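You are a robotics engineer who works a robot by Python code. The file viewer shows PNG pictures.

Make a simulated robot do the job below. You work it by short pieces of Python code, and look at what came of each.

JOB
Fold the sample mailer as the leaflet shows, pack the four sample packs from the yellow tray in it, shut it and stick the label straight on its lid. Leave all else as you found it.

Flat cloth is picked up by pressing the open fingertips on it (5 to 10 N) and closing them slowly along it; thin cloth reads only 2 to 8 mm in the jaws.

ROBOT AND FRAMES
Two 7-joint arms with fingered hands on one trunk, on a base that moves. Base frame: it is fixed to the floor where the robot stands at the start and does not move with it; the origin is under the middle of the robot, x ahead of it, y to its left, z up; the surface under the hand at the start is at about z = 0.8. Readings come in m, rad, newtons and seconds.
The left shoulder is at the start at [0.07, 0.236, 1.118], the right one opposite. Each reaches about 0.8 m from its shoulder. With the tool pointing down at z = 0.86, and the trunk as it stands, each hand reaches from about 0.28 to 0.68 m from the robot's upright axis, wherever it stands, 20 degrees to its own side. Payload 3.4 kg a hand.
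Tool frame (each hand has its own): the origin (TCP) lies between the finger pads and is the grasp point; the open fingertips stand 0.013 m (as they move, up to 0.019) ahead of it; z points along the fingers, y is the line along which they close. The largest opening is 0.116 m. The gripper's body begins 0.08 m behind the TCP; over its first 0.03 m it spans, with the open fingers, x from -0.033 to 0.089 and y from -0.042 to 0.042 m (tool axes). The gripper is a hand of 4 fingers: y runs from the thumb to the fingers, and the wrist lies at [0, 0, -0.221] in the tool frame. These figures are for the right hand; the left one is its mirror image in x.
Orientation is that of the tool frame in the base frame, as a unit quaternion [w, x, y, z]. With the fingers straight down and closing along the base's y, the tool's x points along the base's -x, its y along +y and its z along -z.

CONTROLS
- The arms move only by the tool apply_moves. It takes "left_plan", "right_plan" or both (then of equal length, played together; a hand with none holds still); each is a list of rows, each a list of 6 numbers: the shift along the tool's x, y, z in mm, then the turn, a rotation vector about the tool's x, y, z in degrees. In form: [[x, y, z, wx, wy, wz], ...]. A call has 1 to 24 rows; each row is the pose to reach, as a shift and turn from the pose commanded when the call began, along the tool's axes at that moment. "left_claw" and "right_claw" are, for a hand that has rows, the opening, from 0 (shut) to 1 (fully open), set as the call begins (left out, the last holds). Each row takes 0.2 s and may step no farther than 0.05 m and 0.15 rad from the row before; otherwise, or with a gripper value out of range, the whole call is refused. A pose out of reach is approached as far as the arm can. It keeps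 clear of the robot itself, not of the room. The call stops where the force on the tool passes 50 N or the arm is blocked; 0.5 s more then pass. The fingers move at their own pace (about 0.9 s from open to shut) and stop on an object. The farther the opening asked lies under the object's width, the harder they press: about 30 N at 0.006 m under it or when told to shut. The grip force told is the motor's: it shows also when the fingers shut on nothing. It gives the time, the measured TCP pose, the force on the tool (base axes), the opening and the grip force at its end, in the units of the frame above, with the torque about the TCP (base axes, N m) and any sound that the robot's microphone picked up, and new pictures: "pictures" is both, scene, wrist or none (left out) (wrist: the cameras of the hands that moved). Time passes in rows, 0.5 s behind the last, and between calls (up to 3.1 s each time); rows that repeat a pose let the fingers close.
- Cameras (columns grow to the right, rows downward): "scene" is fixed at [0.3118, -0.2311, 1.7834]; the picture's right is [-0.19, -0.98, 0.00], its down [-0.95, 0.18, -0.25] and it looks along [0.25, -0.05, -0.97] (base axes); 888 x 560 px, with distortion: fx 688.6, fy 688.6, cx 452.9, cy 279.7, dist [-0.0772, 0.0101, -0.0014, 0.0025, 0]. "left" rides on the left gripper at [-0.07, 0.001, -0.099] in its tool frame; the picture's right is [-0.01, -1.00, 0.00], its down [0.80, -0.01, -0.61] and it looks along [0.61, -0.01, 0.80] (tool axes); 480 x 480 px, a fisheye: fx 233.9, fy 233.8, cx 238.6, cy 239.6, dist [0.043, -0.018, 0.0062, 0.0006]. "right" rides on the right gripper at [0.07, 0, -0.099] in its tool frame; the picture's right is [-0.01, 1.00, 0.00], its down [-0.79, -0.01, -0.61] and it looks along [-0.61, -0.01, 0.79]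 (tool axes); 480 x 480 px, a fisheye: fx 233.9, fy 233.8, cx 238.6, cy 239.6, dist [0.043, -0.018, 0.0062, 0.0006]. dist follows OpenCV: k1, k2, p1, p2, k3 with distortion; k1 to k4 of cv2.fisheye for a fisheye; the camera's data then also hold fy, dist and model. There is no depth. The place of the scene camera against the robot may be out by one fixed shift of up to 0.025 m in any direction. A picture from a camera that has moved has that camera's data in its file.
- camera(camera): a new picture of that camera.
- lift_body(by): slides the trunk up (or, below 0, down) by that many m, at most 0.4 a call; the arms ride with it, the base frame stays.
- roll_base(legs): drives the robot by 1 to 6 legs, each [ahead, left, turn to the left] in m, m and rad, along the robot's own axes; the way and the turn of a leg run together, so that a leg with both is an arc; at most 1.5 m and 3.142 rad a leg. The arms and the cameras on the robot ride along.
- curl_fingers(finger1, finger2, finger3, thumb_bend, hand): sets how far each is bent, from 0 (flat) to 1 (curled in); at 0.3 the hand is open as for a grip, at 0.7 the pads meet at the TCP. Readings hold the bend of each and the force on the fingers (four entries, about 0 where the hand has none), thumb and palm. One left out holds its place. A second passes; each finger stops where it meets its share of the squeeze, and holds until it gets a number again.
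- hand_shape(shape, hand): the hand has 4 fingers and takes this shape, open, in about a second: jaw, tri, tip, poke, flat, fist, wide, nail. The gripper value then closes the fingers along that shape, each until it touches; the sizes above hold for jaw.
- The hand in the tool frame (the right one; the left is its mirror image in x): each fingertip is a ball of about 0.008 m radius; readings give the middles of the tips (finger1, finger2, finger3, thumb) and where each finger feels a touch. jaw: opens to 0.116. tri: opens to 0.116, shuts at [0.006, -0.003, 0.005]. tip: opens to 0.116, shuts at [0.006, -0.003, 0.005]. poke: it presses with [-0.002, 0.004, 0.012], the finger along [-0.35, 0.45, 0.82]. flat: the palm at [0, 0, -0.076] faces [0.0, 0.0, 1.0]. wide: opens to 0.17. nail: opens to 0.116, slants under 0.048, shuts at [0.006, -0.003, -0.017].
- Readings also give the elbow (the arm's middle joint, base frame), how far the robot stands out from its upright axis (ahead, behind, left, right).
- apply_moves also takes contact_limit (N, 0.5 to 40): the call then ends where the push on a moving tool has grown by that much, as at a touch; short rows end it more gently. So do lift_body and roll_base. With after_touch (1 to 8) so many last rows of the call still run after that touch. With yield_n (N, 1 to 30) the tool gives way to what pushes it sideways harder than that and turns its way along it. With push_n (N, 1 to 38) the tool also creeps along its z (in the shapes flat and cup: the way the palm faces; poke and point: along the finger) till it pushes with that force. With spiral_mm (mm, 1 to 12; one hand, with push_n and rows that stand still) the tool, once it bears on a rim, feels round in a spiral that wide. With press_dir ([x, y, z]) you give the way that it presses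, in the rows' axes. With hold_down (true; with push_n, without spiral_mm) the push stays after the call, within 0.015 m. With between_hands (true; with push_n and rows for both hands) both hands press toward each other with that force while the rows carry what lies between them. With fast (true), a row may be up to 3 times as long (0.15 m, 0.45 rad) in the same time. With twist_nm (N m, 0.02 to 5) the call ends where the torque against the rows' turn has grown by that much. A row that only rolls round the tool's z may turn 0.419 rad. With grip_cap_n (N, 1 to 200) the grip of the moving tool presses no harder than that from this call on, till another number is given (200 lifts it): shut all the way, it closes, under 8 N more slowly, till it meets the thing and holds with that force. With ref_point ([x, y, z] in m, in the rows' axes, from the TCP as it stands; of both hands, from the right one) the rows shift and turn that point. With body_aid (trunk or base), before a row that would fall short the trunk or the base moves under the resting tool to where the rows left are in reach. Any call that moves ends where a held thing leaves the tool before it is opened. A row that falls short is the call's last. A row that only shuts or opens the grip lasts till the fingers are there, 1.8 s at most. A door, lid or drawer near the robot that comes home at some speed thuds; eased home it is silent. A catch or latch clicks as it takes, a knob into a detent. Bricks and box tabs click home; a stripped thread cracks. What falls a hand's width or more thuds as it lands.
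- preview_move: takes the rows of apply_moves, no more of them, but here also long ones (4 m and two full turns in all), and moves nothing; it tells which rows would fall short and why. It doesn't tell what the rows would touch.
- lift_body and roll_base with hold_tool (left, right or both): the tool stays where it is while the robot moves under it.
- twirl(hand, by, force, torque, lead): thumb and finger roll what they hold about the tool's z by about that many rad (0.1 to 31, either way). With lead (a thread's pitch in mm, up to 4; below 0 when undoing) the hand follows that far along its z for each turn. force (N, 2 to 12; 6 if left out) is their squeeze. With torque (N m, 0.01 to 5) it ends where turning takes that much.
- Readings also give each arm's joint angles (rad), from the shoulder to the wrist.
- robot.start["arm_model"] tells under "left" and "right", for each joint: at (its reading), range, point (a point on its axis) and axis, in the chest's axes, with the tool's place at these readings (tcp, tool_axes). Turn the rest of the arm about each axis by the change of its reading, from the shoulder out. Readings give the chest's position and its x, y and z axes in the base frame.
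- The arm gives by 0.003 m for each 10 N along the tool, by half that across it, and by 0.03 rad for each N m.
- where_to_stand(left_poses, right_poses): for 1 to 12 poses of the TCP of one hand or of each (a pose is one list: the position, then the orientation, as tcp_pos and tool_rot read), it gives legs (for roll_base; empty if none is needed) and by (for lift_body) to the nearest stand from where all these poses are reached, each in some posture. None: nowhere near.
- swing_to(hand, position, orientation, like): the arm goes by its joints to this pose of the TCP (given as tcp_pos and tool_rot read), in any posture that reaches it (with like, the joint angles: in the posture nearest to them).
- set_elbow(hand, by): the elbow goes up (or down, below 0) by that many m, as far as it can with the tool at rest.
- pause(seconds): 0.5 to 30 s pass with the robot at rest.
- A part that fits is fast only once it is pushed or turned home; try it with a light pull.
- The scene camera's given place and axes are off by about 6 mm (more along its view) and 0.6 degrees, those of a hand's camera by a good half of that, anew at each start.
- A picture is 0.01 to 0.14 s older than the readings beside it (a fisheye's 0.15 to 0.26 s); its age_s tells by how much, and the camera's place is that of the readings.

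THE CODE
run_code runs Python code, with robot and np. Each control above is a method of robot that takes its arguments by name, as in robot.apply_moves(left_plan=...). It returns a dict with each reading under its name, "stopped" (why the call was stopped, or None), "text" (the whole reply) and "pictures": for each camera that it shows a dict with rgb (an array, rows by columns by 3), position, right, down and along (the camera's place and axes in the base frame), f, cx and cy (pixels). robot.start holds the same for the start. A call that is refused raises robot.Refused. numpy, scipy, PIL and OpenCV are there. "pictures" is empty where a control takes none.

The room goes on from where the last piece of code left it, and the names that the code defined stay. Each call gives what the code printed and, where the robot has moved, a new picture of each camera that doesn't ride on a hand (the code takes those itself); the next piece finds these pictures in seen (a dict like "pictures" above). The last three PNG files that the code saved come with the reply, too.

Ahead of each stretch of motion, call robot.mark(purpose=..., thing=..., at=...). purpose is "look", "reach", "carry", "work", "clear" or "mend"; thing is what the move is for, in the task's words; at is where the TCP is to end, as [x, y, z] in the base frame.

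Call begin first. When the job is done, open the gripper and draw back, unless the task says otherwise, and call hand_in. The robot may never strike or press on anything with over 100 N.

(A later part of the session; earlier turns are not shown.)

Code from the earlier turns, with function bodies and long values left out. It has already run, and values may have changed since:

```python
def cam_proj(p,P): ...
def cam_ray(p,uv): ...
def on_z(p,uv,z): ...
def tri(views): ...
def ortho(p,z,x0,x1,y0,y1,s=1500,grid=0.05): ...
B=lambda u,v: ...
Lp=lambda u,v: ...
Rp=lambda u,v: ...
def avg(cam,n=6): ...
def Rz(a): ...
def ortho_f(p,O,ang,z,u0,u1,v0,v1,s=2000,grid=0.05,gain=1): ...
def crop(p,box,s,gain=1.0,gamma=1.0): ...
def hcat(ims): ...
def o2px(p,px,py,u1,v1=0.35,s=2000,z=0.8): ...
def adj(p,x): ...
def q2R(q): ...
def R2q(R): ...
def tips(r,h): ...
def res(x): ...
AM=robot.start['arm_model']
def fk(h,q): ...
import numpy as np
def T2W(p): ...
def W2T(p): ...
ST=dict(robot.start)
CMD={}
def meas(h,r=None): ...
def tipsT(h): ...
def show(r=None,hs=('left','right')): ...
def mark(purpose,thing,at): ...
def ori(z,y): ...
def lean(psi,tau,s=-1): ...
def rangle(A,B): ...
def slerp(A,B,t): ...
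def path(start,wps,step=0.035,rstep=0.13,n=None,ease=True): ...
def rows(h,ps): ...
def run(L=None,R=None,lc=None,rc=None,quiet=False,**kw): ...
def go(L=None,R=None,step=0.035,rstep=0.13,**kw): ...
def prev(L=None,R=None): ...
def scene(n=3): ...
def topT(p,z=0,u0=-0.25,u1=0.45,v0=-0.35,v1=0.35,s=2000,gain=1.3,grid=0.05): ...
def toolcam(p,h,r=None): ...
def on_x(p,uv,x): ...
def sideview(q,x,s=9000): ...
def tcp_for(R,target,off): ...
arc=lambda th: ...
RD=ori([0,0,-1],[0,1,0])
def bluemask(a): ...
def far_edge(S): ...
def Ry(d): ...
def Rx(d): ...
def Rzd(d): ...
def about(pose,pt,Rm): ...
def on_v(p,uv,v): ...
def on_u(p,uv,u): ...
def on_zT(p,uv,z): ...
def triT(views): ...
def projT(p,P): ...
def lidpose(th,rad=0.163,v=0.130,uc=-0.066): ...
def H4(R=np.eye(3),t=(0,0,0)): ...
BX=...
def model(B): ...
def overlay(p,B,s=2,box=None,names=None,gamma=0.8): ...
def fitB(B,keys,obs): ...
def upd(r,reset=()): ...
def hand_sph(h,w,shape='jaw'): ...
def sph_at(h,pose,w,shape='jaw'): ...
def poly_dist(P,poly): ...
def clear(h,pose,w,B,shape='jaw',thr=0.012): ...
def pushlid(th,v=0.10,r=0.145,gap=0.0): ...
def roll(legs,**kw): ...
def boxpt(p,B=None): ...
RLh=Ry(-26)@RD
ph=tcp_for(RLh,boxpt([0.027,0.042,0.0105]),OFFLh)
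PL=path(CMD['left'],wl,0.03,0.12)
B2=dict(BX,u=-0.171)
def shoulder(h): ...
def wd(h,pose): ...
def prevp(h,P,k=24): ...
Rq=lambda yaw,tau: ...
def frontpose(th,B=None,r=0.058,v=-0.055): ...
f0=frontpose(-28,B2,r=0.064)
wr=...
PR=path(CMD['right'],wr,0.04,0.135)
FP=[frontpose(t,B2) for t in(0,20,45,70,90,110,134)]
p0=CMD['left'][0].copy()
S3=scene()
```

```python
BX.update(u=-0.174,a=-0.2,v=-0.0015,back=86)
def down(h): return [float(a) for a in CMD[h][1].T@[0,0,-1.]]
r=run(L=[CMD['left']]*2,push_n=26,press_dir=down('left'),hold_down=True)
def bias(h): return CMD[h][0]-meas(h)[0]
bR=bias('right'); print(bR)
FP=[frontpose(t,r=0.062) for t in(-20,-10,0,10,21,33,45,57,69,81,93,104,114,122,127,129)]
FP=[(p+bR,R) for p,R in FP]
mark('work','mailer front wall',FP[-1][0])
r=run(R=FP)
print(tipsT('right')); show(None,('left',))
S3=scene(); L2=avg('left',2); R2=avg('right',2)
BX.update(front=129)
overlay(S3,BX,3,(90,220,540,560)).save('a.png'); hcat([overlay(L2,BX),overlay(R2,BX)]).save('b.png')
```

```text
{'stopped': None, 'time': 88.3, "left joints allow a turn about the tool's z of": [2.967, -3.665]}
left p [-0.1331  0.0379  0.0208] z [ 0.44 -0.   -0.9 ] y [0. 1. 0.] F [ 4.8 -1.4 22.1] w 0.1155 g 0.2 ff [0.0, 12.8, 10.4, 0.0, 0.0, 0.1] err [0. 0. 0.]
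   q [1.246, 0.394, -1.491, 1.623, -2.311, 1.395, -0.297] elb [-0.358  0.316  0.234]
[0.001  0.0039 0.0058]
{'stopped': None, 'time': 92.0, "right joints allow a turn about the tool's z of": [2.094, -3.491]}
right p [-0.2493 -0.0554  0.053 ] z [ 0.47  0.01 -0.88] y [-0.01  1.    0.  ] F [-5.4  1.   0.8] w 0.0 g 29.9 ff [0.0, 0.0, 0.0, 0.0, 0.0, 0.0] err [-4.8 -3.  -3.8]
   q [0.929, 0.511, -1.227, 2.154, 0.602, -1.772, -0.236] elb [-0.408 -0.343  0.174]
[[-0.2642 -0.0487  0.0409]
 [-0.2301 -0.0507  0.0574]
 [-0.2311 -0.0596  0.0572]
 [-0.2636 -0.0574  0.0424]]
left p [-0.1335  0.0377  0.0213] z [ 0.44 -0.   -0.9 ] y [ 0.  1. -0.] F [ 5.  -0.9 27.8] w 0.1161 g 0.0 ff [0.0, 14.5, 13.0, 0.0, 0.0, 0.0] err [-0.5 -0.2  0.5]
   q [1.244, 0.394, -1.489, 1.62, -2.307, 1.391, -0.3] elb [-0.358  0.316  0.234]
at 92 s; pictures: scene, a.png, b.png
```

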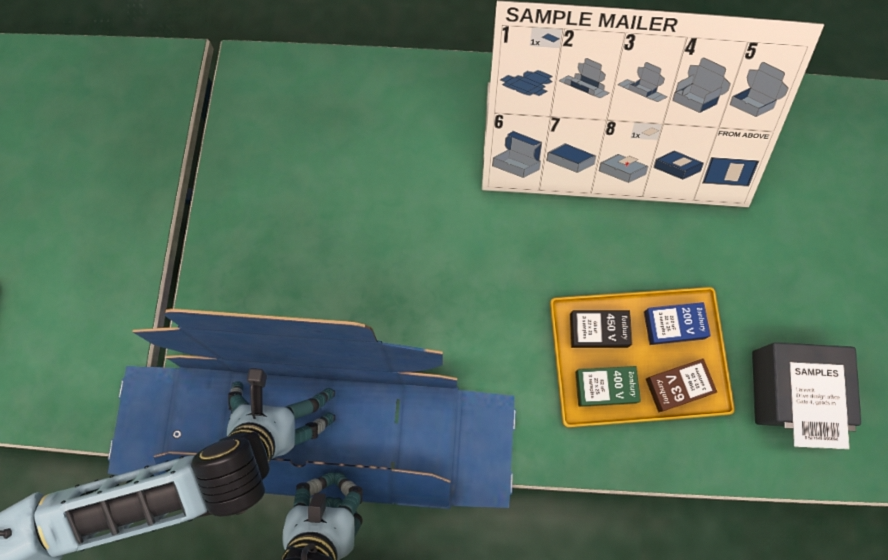

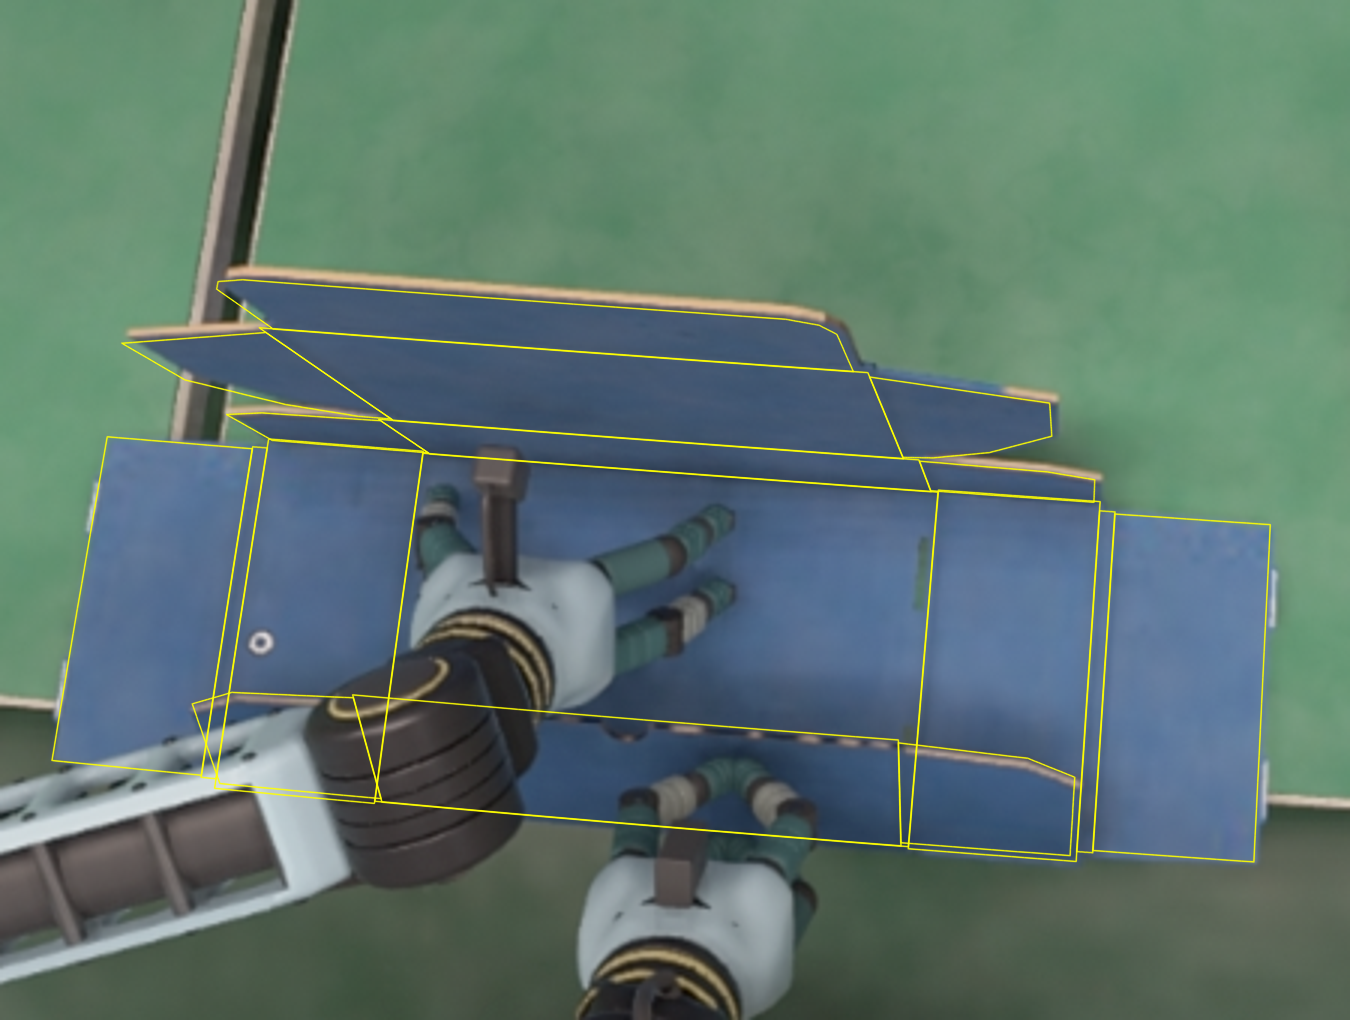

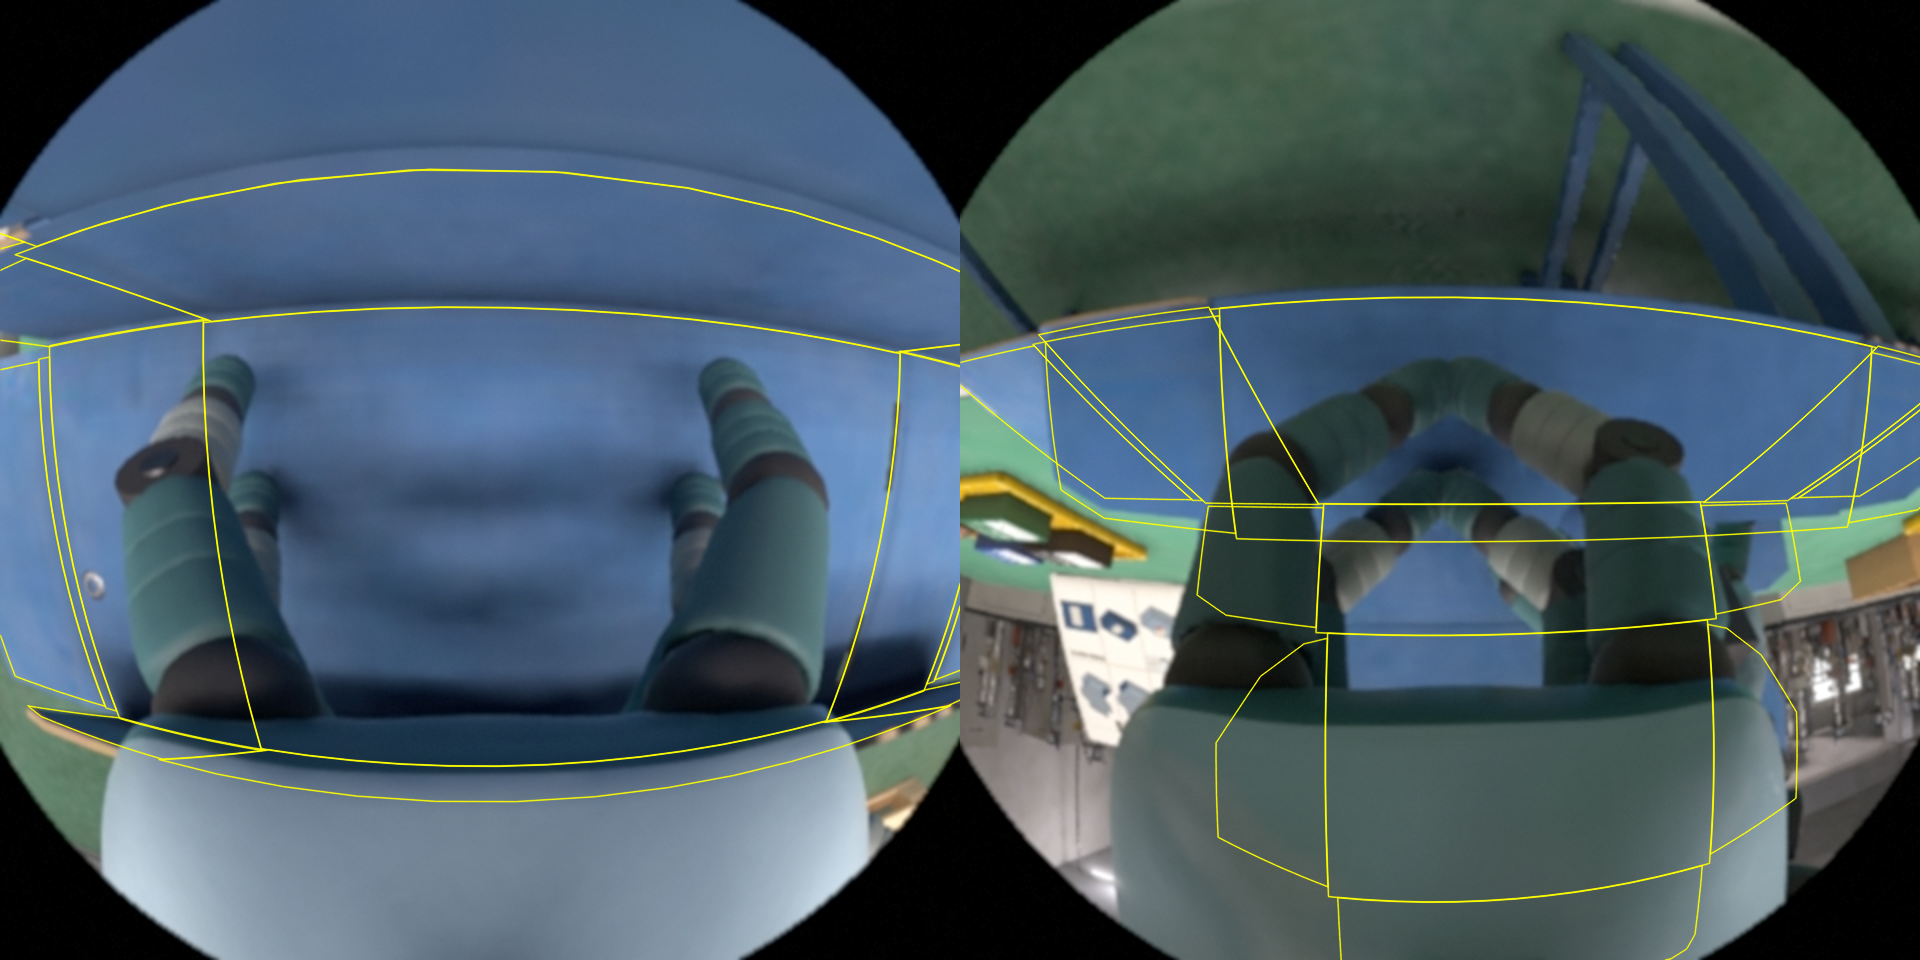

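```python
def contact_pose(h,R,w,B,panel,target,n,ref=(0,0,0.005),gap=0.0,shape='jaw'):
    poly=model(B)[panel]; base=np.array(target)-R@np.array(ref); s=0.09
    for _ in range(60):
        P,rr=sph_at(h,(base+s*n,R),w,shape); d=(poly_dist(P,poly)-rr-0.0012).min()-gap
        if d<2e-4 or s<-0.02: break
        s-=d*0.95
    return (base+s*n,R)
def earpose(h,fb,phi,R,r=0.060,z=0.036,gap=0.0,B=None):
    B=dict(B or BX); k='L' if h=='left' else 'R'; sg=1 if k=='L' else -1; su=-1 if fb=='f' else 1
    B['e'+fb+k]=phi; t=np.radians(phi)
    e=np.array([-su*np.sin(t),sg*np.cos(t),0]); n=np.array([su*np.cos(t),sg*np.sin(t),0])
    return contact_pose(h,R,0.0,B,'e'+fb+k,boxpt(np.array([su*0.0835,sg*0.1245,z])+r*e,B),Rzd(B['a'])@n,gap=gap)
BX.update(front=88)
def REf(phi): return Rzd(np.interp(phi,[0,134],[-35,5]))@Rx(np.interp(phi,[0,60],[42,52]))@RD
for phi in(0,20,45,70,90,110,134):
    p=earpose('right','f',phi,REf(phi)); Pl,rl=sph_at('left',meas('left'),0.116); Pr,rr=sph_at('right',p,0)
    print(phi,p[0],wd('right',p),clear('right',p,0,dict(BX,efR=phi)),round((np.linalg.norm(Pl[:,None]-Pr[None],axis=2)-rl[:,None]-rr[None]).min(),3))
FP=[frontpose(t,r=0.062) for t in(133,135,135,128,117,105,94)]
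FP=[(p+bR,R) for p,R in FP]
e0=earpose('right','f',0,REf(0),gap=0.014)
fb=frontpose(80,r=0.06,v=-0.085)
PR=FP+path(FP[-1],[(fb[0]+bR,slerp(FP[-1][1],e0[1],0.2)),(e0[0]+bR,e0[1])],0.03,0.13)
for p in PR[6:]: print(p[0],wd('right',p),clear('right',(p[0]-bR,p[1]),0,BX))
prevp('right',PR+[earpose('right','f',phi,REf(phi)) for phi in(0,45,90,134)])
```

```text
0 [-0.2903 -0.1883  0.0397] 0.28 {'efR': (0, 22)} 0.182
20 [-0.2651 -0.1946  0.0395] 0.319 {'efR': (0, 20)} 0.174
45 [-0.2332 -0.1878  0.0392] 0.368 {'efR': (0, 20)} 0.154
70 [-0.2084 -0.166   0.0391] 0.408 {'efR': (0, 20)} 0.125
90 [-0.1986 -0.1467  0.0391] 0.429 {'efR': (0, 0)} 0.103
110 [-0.1947 -0.1287  0.0391] 0.447 {'efR': (0, 0)} 0.083
134 [-0.1976 -0.1055  0.0391] 0.462 {'efR': (0, 0)} 0.058
[-0.2801 -0.0533  0.0613] 0.277 {'front': (-6, 30)}
[-0.2853 -0.0648  0.0589] 0.266 {'front': (-1, 30)}
[-0.2941 -0.0841  0.0549] 0.248 {'front': (7, 20)}
[-0.2955 -0.0997  0.0534] 0.241 {'front': (8, 20)}
[-0.2969 -0.1154  0.0519] 0.237 {'front': (9, 20), 'efR': (11, 20)}
[-0.2983 -0.1311  0.0505] 0.237 {'front': (12, 20), 'efR': (10, 20)}
[-0.2998 -0.1468  0.049 ] 0.241 {'efR': (11, 20)}
[-0.3012 -0.1625  0.0475] 0.249 {}
[-0.3026 -0.1781  0.0461] 0.26 {}
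[-0.3032 -0.1844  0.0455] 0.265 {}
right hand would fall short: row 12 (row 12: joint 4 at its end (1 is at the shoulder); short by 0.017 m and 0.122 rad; another posture of the arm reaches the last pose; with body_aid the robot looks for a place from which the rows are in reach)
at 92 s; pictures: scene
```

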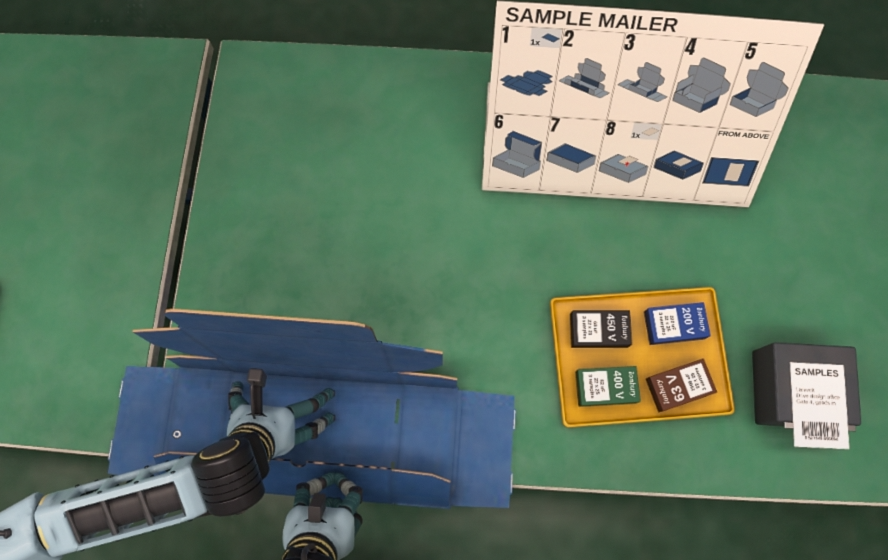

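```python
def REf(phi): return Rzd(np.interp(phi,[0,134],[-22,5]))@Rx(np.interp(phi,[0,60],[42,52]))@RD
def fp2(th,tau,r=0.06,v=-0.055):
    p,R=frontpose(th,r=r,v=v); tip=p+R@[-0.019,0,0.005]; R2=Ry(-tau)@RD
    return (tcp_for(R2,tip,[-0.019,0,0.005])+bR,R2)
FP=[(frontpose(t,r=0.062)[0]+bR,frontpose(t)[1]) for t in(133,135,135)]+[fp2(t,26) for t in(128,116,103,92)]
e0=earpose('right','f',0,REf(0),gap=0.014)
PR=FP+path(FP[-1],[(fp2(78,24,r=0.055,v=-0.08)[0],slerp(FP[-1][1],e0[1],0.2)),(e0[0]+bR,e0[1])],0.03,0.13)
for p in PR[6:]: print(p[0],wd('right',p),clear('right',(p[0]-bR,p[1]),0,BX))
prevp('right',PR+[earpose('right','f',phi,REf(phi)) for phi in(0,45,90,134)])
r=run(R=PR[:7],quiet=True)
mark('reach','mailer right front ear',e0[0])
r=run(R=PR[7:])
S3=scene(); L2=avg('left',2); R2=avg('right',2)
overlay(S3,BX,3,(90,220,540,560)).save('a.png'); hcat([overlay(L2,BX),overlay(R2,BX)]).save('b.png')
```

```text
[-0.2836 -0.0523  0.0632] 0.304 {'front': (-4, 30)}
[-0.2894 -0.063   0.0599] 0.291 {'front': (2, 20)}
[-0.2974 -0.0811  0.055 ] 0.272 {'front': (10, 20)}
[-0.2988 -0.1003  0.0533] 0.263 {'front': (11, 20)}
[-0.3001 -0.1195  0.0515] 0.261 {'front': (12, 20)}
[-0.3015 -0.1387  0.0497] 0.264 {}
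[-0.3028 -0.1579  0.048 ] 0.273 {}
[-0.3042 -0.1771  0.0462] 0.288 {}
[-0.3047 -0.1848  0.0455] 0.294 {}
every row is in reach
{'stopped': None, 'time': 97.1, "right joints allow a turn about the tool's z of": [3.665, -2.269]}
right p [-0.3048 -0.1903  0.0393] z [ 0.25  0.62 -0.74] y [0.27 0.69 0.67] F [-0.6  0.2 -0.7] w 0.0 g 30.1 ff [0.1, 0.0, 0.0, 0.1, 0.0, 0.0] err [-0.1 -5.5 -6.2]
   q [0.384, 1.538, -0.798, 2.279, 1.745, -0.653, -0.719] elb [-0.585 -0.507  0.298]
at 97 s; pictures: scene, a.png, b.png
```

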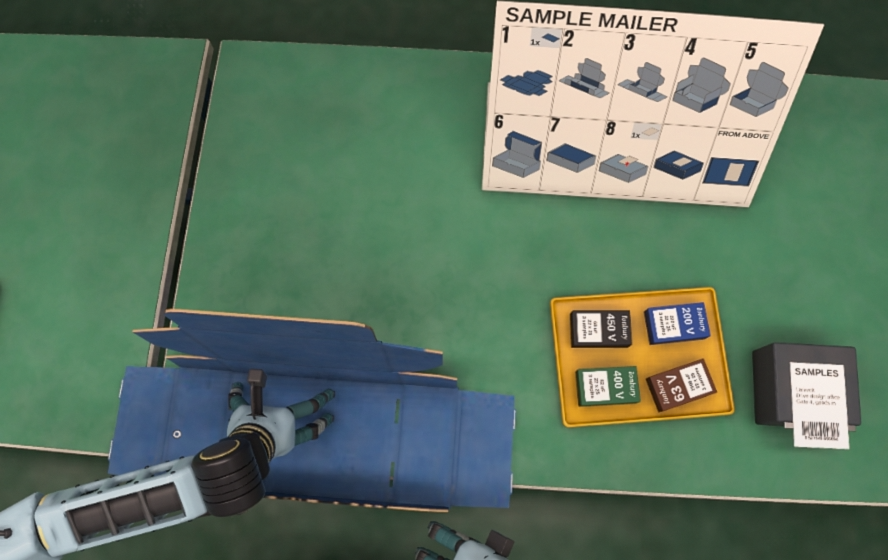

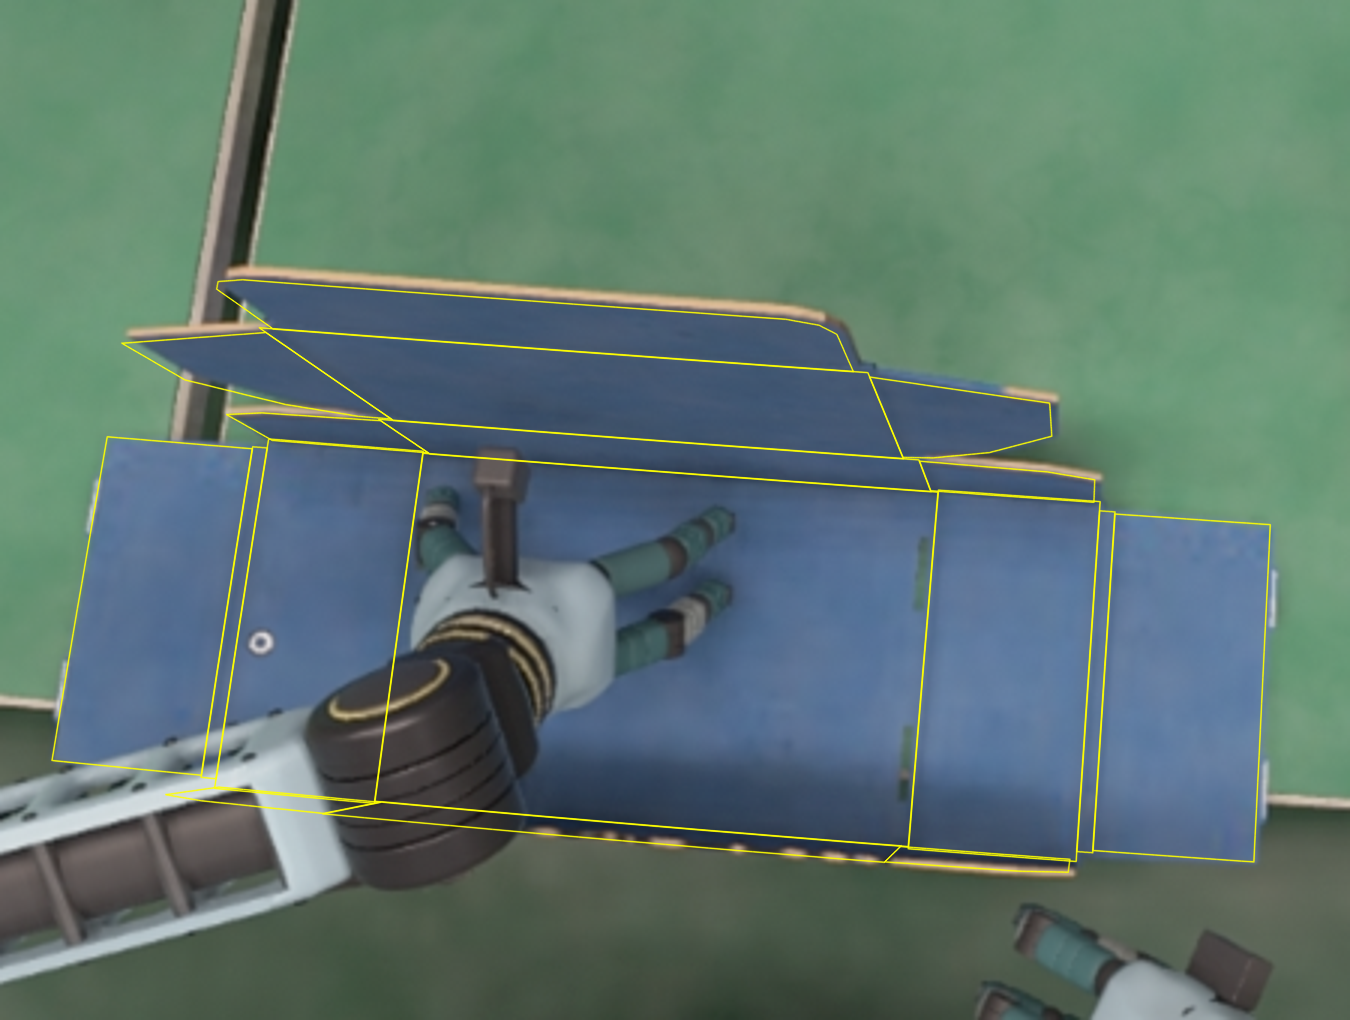

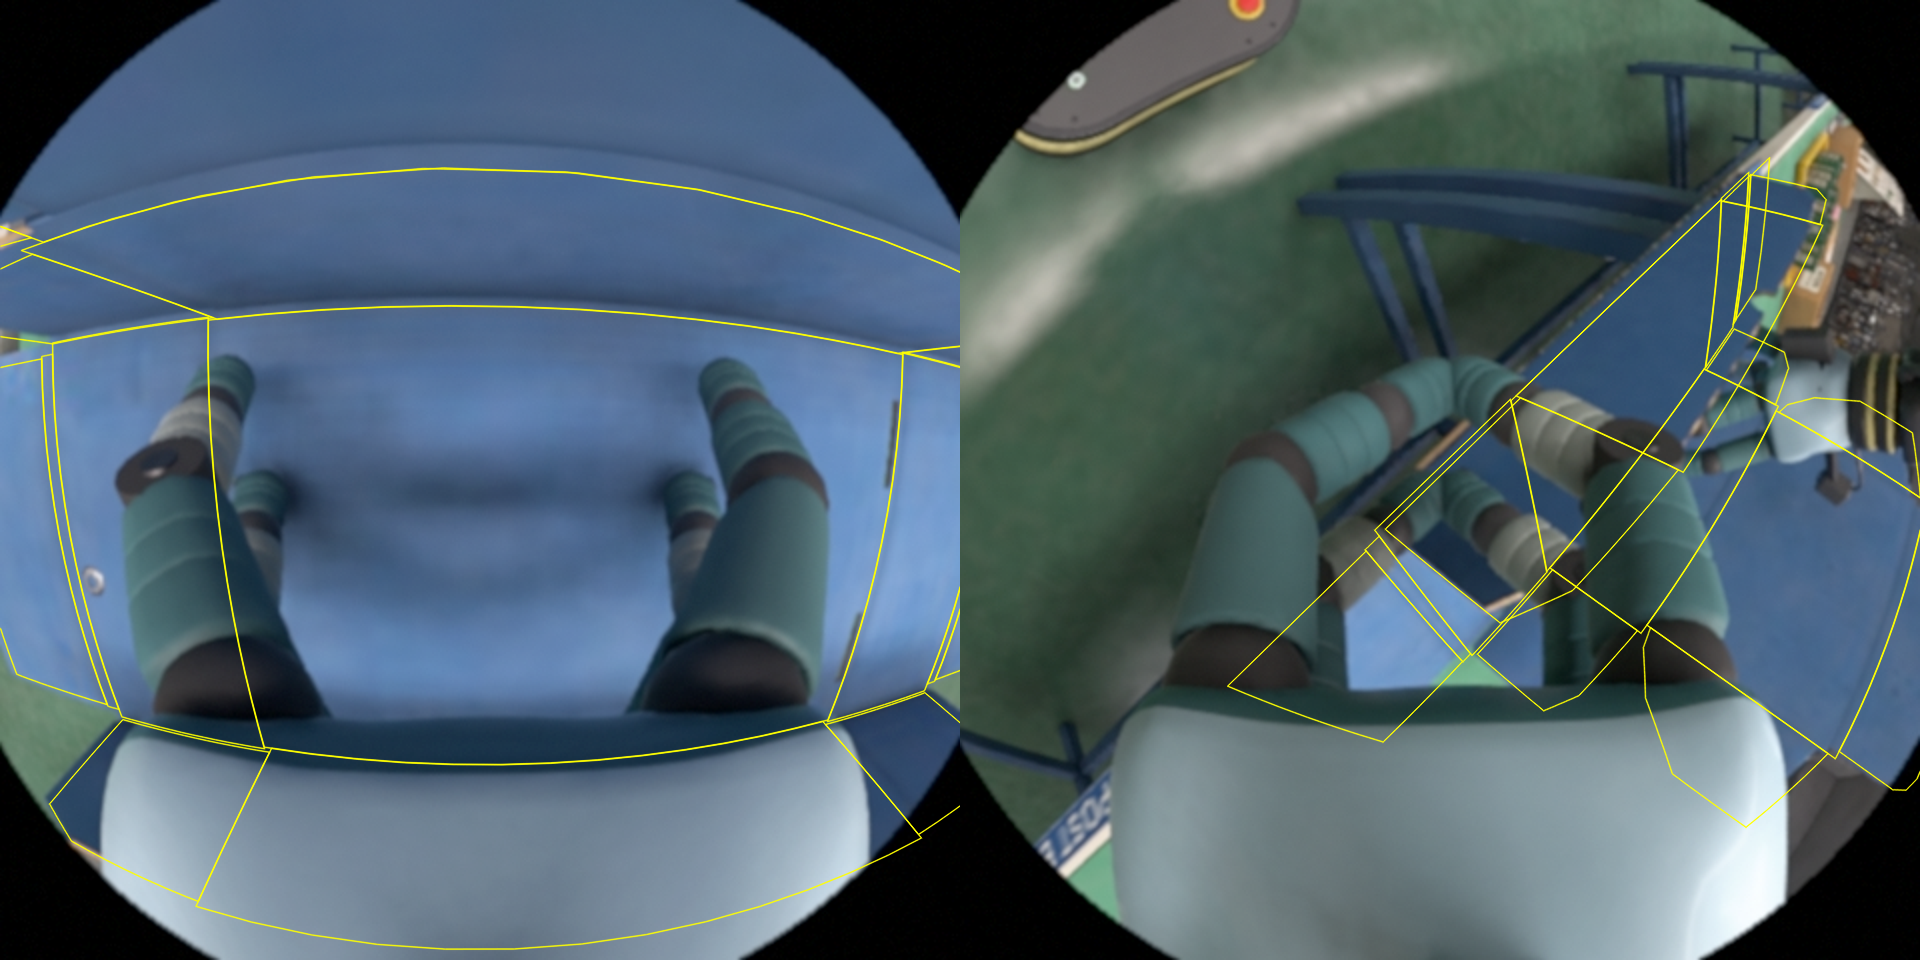

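```python
BX.update(front=88.5)
bR=bias('right')
EP=[earpose('right','f',phi,REf(phi)) for phi in(0,12,26,41,56,71,86,100,113,124,131,134)]
EP=[(p+bR,R) for p,R in EP]
mark('work','mailer right front ear',EP[-1][0])
r=run(R=EP)
S3=scene(); L2=avg('left',2); R2=avg('right',2)
BX.update(efR=134)
overlay(S3,BX,5,(280,330,540,540)).save('a.png'); hcat([overlay(L2,BX),overlay(R2,BX)]).save('b.png')
```

```text
{'stopped': None, 'time': 99.9, "right joints allow a turn about the tool's z of": [4.363, -1.745]}
right p [-0.1981 -0.1027  0.0382] z [-0.08  0.78 -0.62] y [-0.06  0.61  0.79] F [ 0.9 -1.   2. ] w 0.0 g 30.1 ff [0.0, 0.0, 0.1, 0.1, 0.0, 0.1] err [-0.8 -2.6 -7.1]
   q [0.766, 0.761, -0.866, 1.518, 1.868, -1.262, -1.257] elb [-0.454 -0.407  0.178]
at 100 s; pictures: scene, a.png, b.png
```

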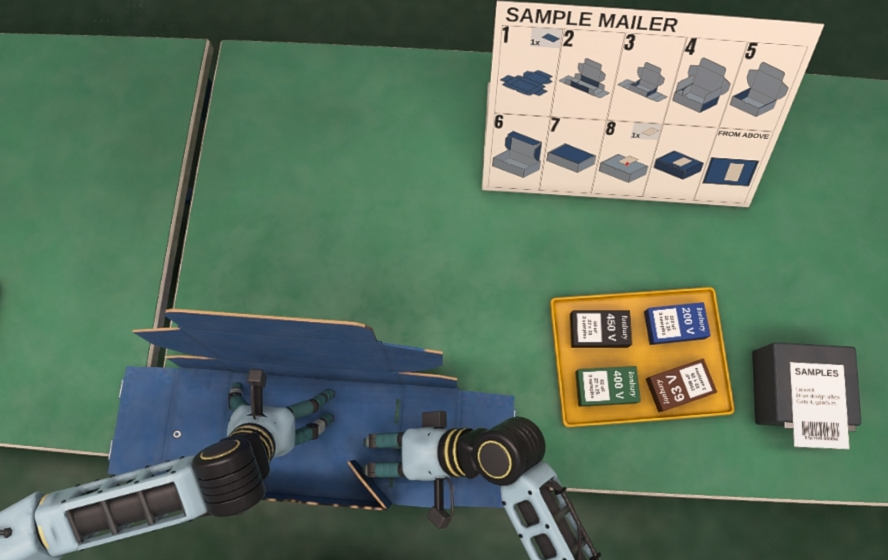

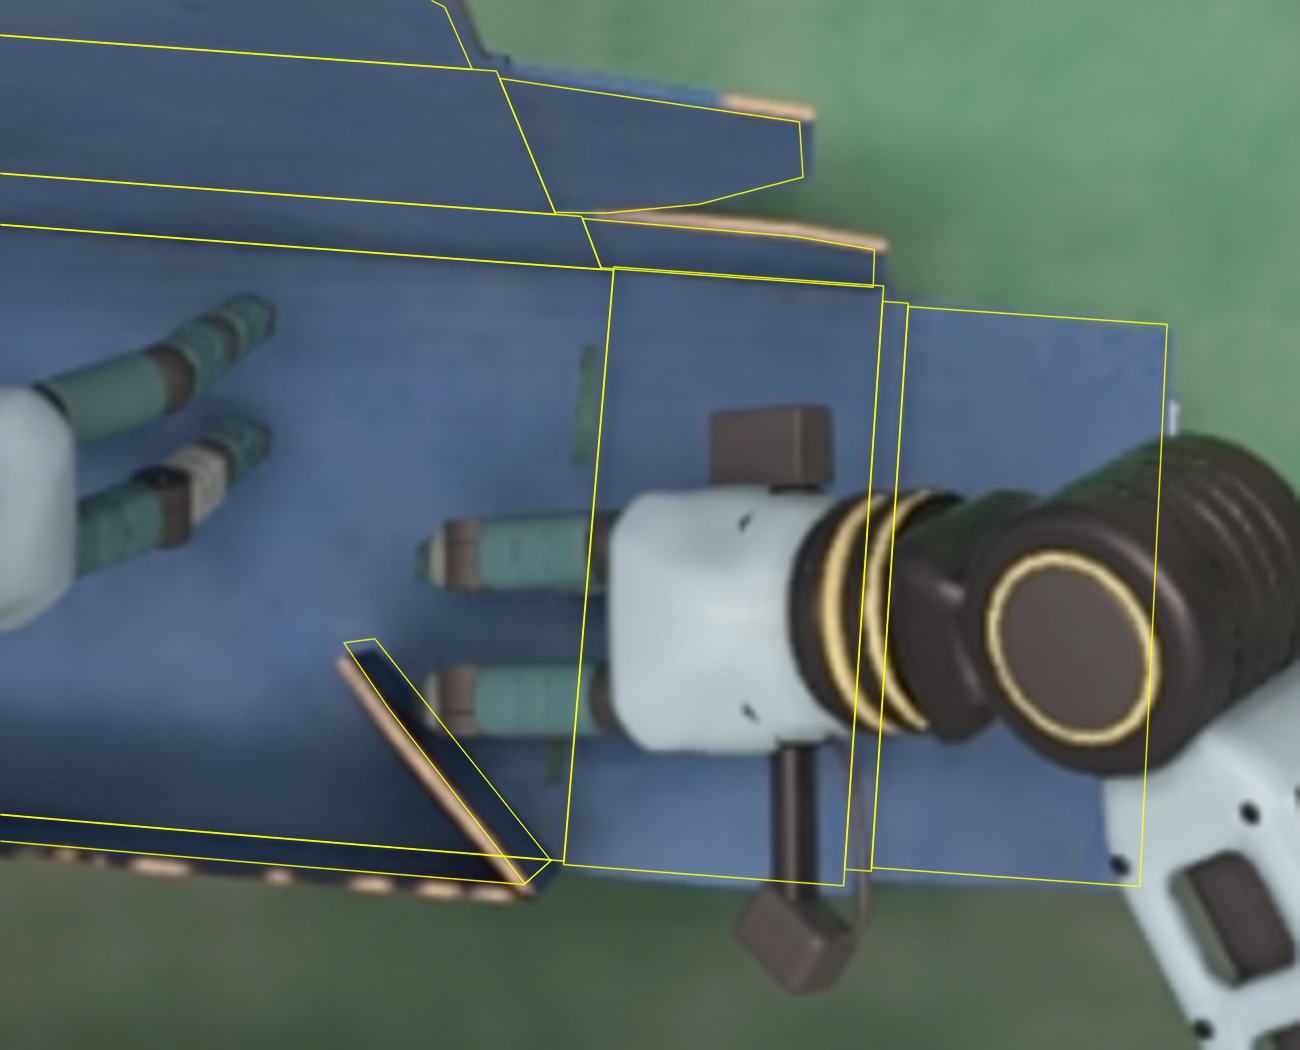

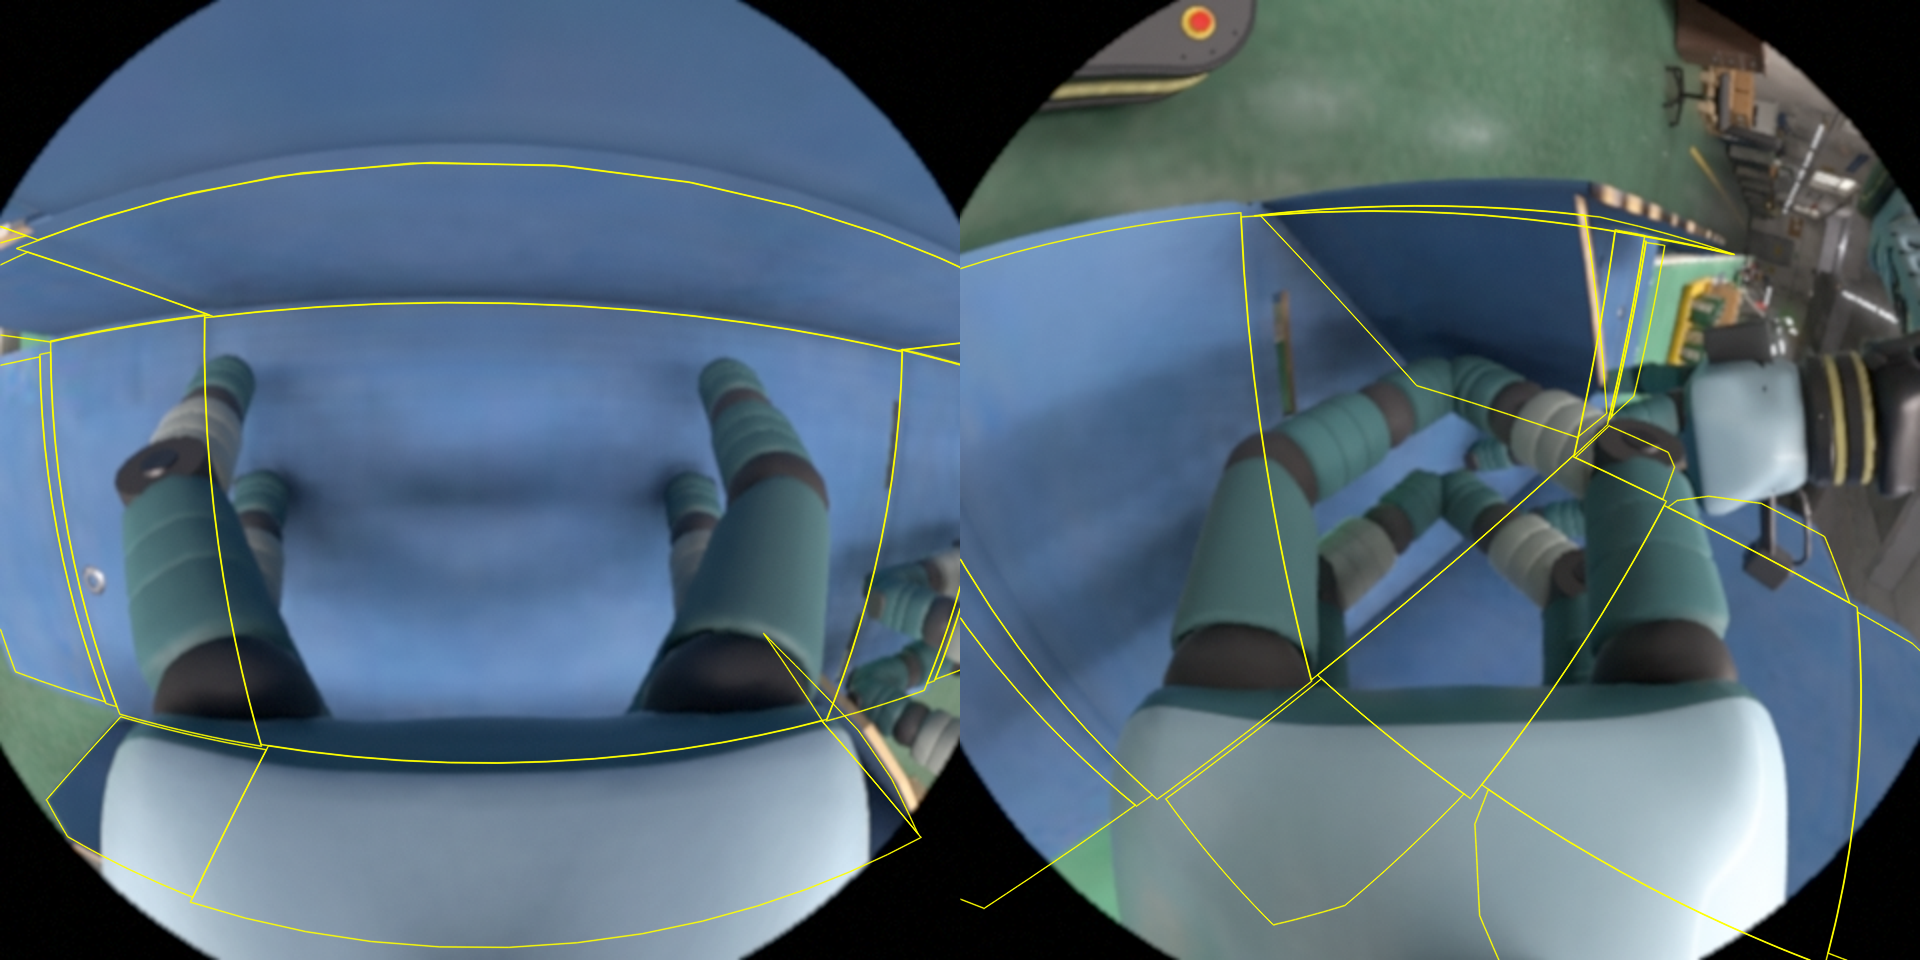

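```python
BX.update(efR=91)
def REb(phi): return Rzd(np.interp(phi,[0,134],[0,-5]))@Rx(np.interp(phi,[0,60,134],[66,62,58]))@RD
for phi in(0,20,45,70,90,110,134):
    p=earpose('right','b',phi,REb(phi)); Pl,rl=sph_at('left',meas('left'),0.116); Pr,rr=sph_at('right',p,0)
    print(phi,p[0],wd('right',p),wd('right',(p[0]-[0.09,0,0],p[1])),clear('right',p,0,dict(BX,ebR=phi)),round((np.linalg.norm(Pl[:,None]-Pr[None],axis=2)-rl[:,None]-rr[None]).min(),3))
mark('reach','mailer right back ear',[-0.14,-0.235,0.05])
r=go(R=[(np.array([-0.19,-0.13,0.045]),REf(134)),(np.array([-0.17,-0.19,0.05]),slerp(REf(134),REb(0),.6)),(np.array([-0.145,-0.24,0.05]),REb(0))],step=0.025)
S3=scene(); R2=avg('right',2)
overlay(S3,BX,5,(280,330,540,540)).save('a.png'); overlay(R2,BX).save('b.png')
```

```text
0 [-0.0578 -0.191   0.038 ] 0.612 0.531 {'ebR': (0, 2), 'table': 7} 0.145
20 [-0.0825 -0.1979  0.0381] 0.587 0.507 {'ebR': (0, 0), 's2R': (6, 14), 'table': 8} 0.148
45 [-0.1142 -0.1926  0.0383] 0.552 0.472 {'ebR': (0, 0), 's2R': (7, 14), 'table': 10} 0.142
70 [-0.1404 -0.1709  0.0384] 0.517 0.437 {'ebR': (0, 0), 'sR': (10, 14), 's1R': (9, 14), 's2R': (9, 14), 'table': 11} 0.121
90 [-0.1512 -0.1444  0.0385] 0.497 0.416 {'ebR': (0, 0), 'efR': (5, 0), 'sR': (10, 14), 'table': 12} 0.096
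110 [-0.1536 -0.1264  0.0386] 0.487 0.406 {'ebR': (0, 20), 'efR': (-3, 2), 'sR': (11, 14)} 0.079
134 [-0.1502 -0.105   0.0386] 0.483 0.4 {'ebR': (0, 20), 'efR': (-2, 12), 'sR': (12, 14)} 0.057
{'stopped': None, 'time': 102.1, "right joints allow a turn about the tool's z of": [4.887, -1.222]}
right p [-0.1456 -0.2413  0.0431] z [-0.01  0.91 -0.41] y [-0.01  0.41  0.91] F [-0.1 -0.4 -0.3] w 0.0 g 29.9 ff [0.0, 0.1, 0.0, 0.0, 0.0, 0.1] err [-0.6 -1.3 -6.9]
   q [0.819, 0.724, -0.705, 0.881, 2.115, -1.576, -1.712] elb [-0.443 -0.404  0.185]
at 102 s; pictures: scene, a.png, b.png
```

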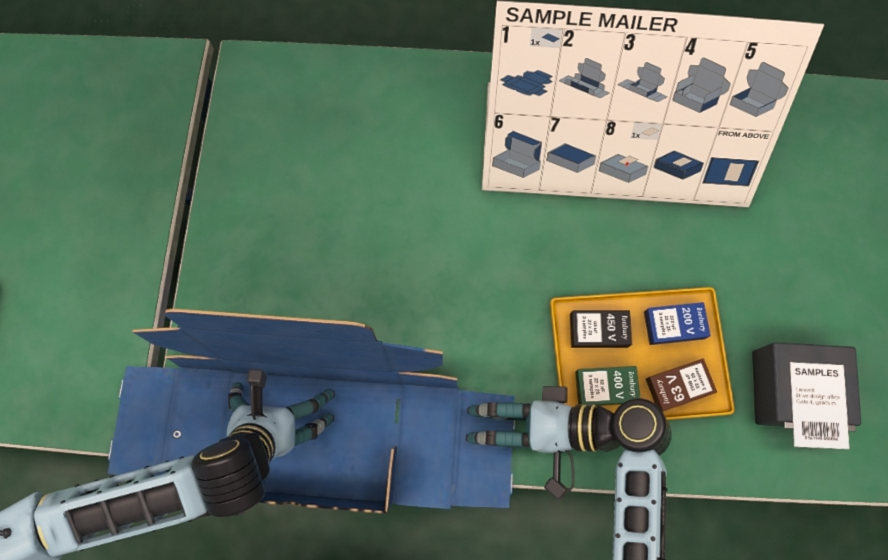

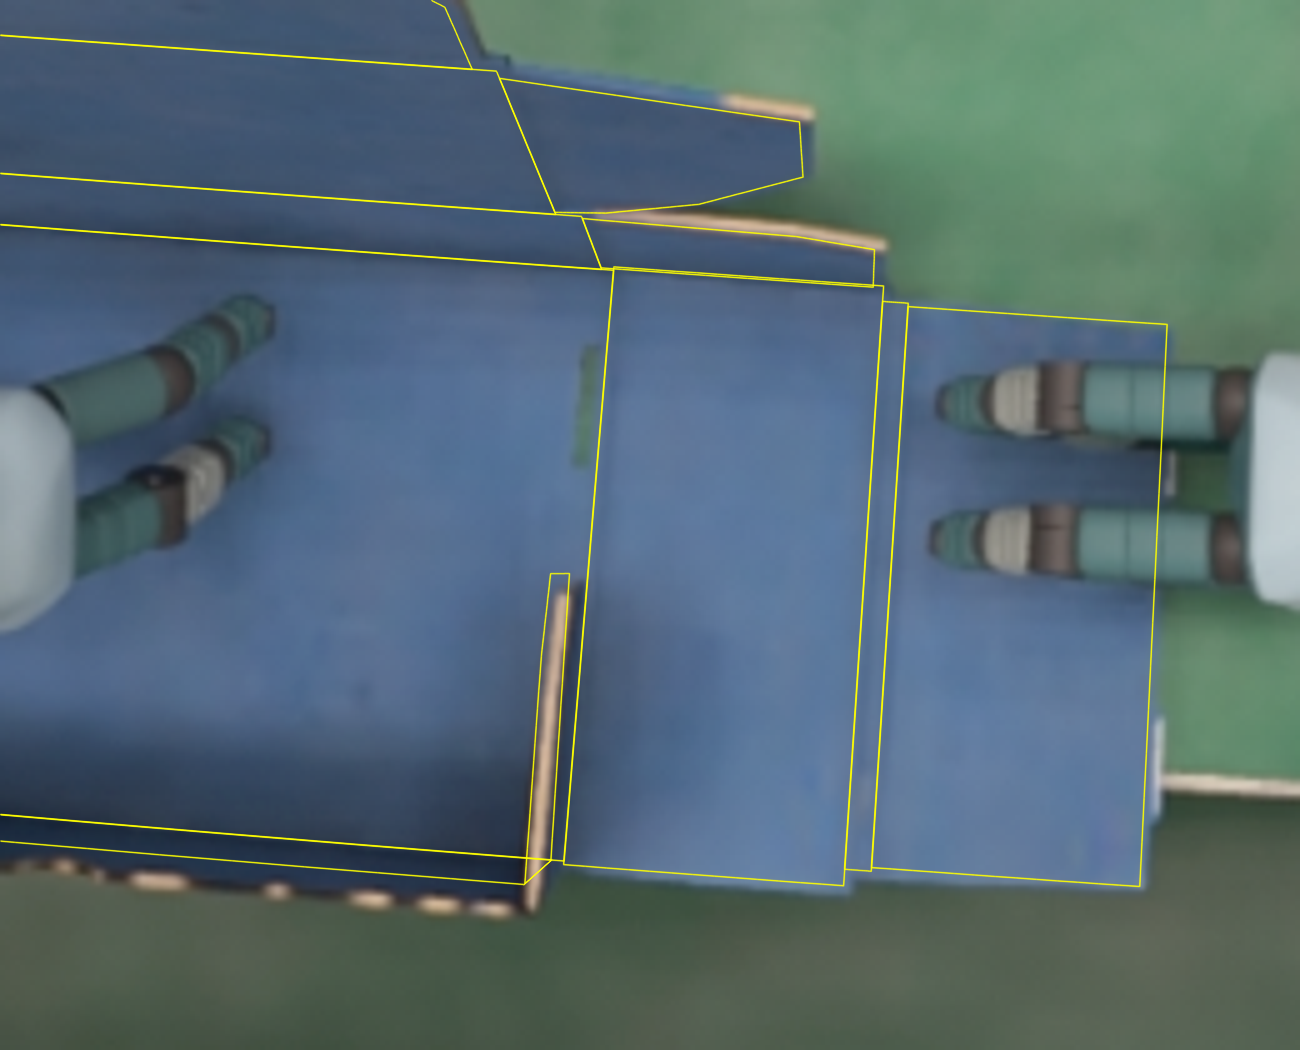

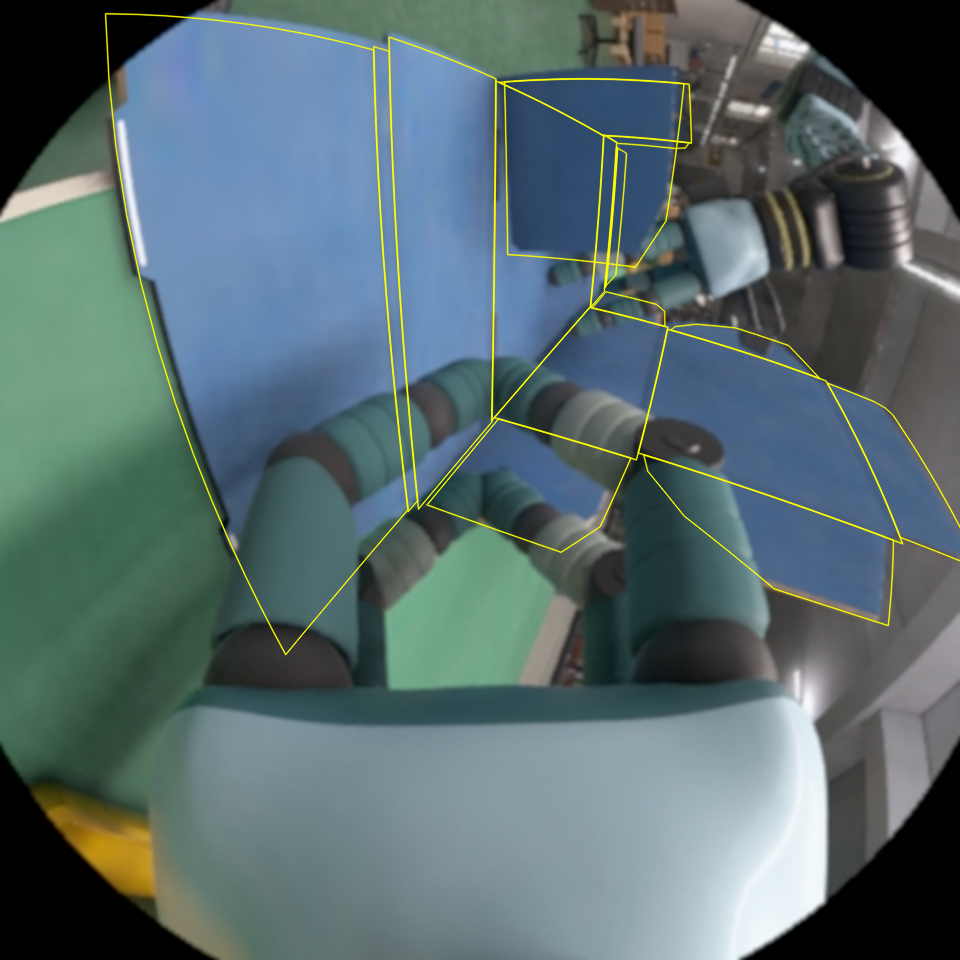

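```python
BX.update(efR=90,front=86)
r=run(L=[CMD['left']]*2,push_n=12,press_dir=down('left'),hold_down=True,quiet=True)
mark('reach','mailer right back ear',CMD['right'][0]+[0.09,0,0])
r=roll([[0.09,0,0]],hold_tool='left'); print(r['text'][-400:])
S3=scene(); overlay(S3,BX,3,(90,220,540,560)).save('a.png')
```

```text
{'stopped': None, 'time': 105.5}
left p [-0.1323  0.0379  0.0204] z [ 0.44  0.   -0.9 ] y [0. 1. 0.] F [ 0.8 -1.5 12.2] w 0.1161 g 0.0 ff [0.1, 7.0, 4.6, 0.1, 0.1, 0.1] err [0. 0. 0.]
   q [1.201, 0.492, -1.532, 1.991, -2.382, 1.546, -0.068] elb [-0.281  0.34   0.232]
right p [-0.0527 -0.2419  0.0431] z [-0.01  0.91 -0.41] y [-0.    0.41  0.91] F [-0.3 -0.2  0.1] w 0.0 g 30.4 ff [0.0, 0.0, 0.0, 0.0, 0.0, 0.1] err [ 0.3 -1.6 -5.7]
   q [0.813, 0.73, -0.703, 0.894, 2.117, -1.573, -1.709] elb [-0.353 -0.403  0.185]
base [-0.5927  0.0061] -0.69916716026134
0176, -0.0018, 0.0027]]
right_joint angles: [0.813, 0.73, -0.703, 0.894, 2.117, -1.573, -1.709]
right_elbow: [0.1111, -0.3776, 0.9861]
trunk travel left (down, up): [-0.628, 0.312]
robot x, y, heading: [-0.0134, 0.0798, -0.276]
stands out: [0.583, 0.263, 0.395, 0.495]
chest position: [-0.0087, 0.0723, 1.1211]
chest axes: [[0.9632, -0.2687, -0.0024], [0.2687, 0.9632, 0.0012], [0.002, -0.0018, 1.0]]
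at 106 s; pictures: scene, a.png
```

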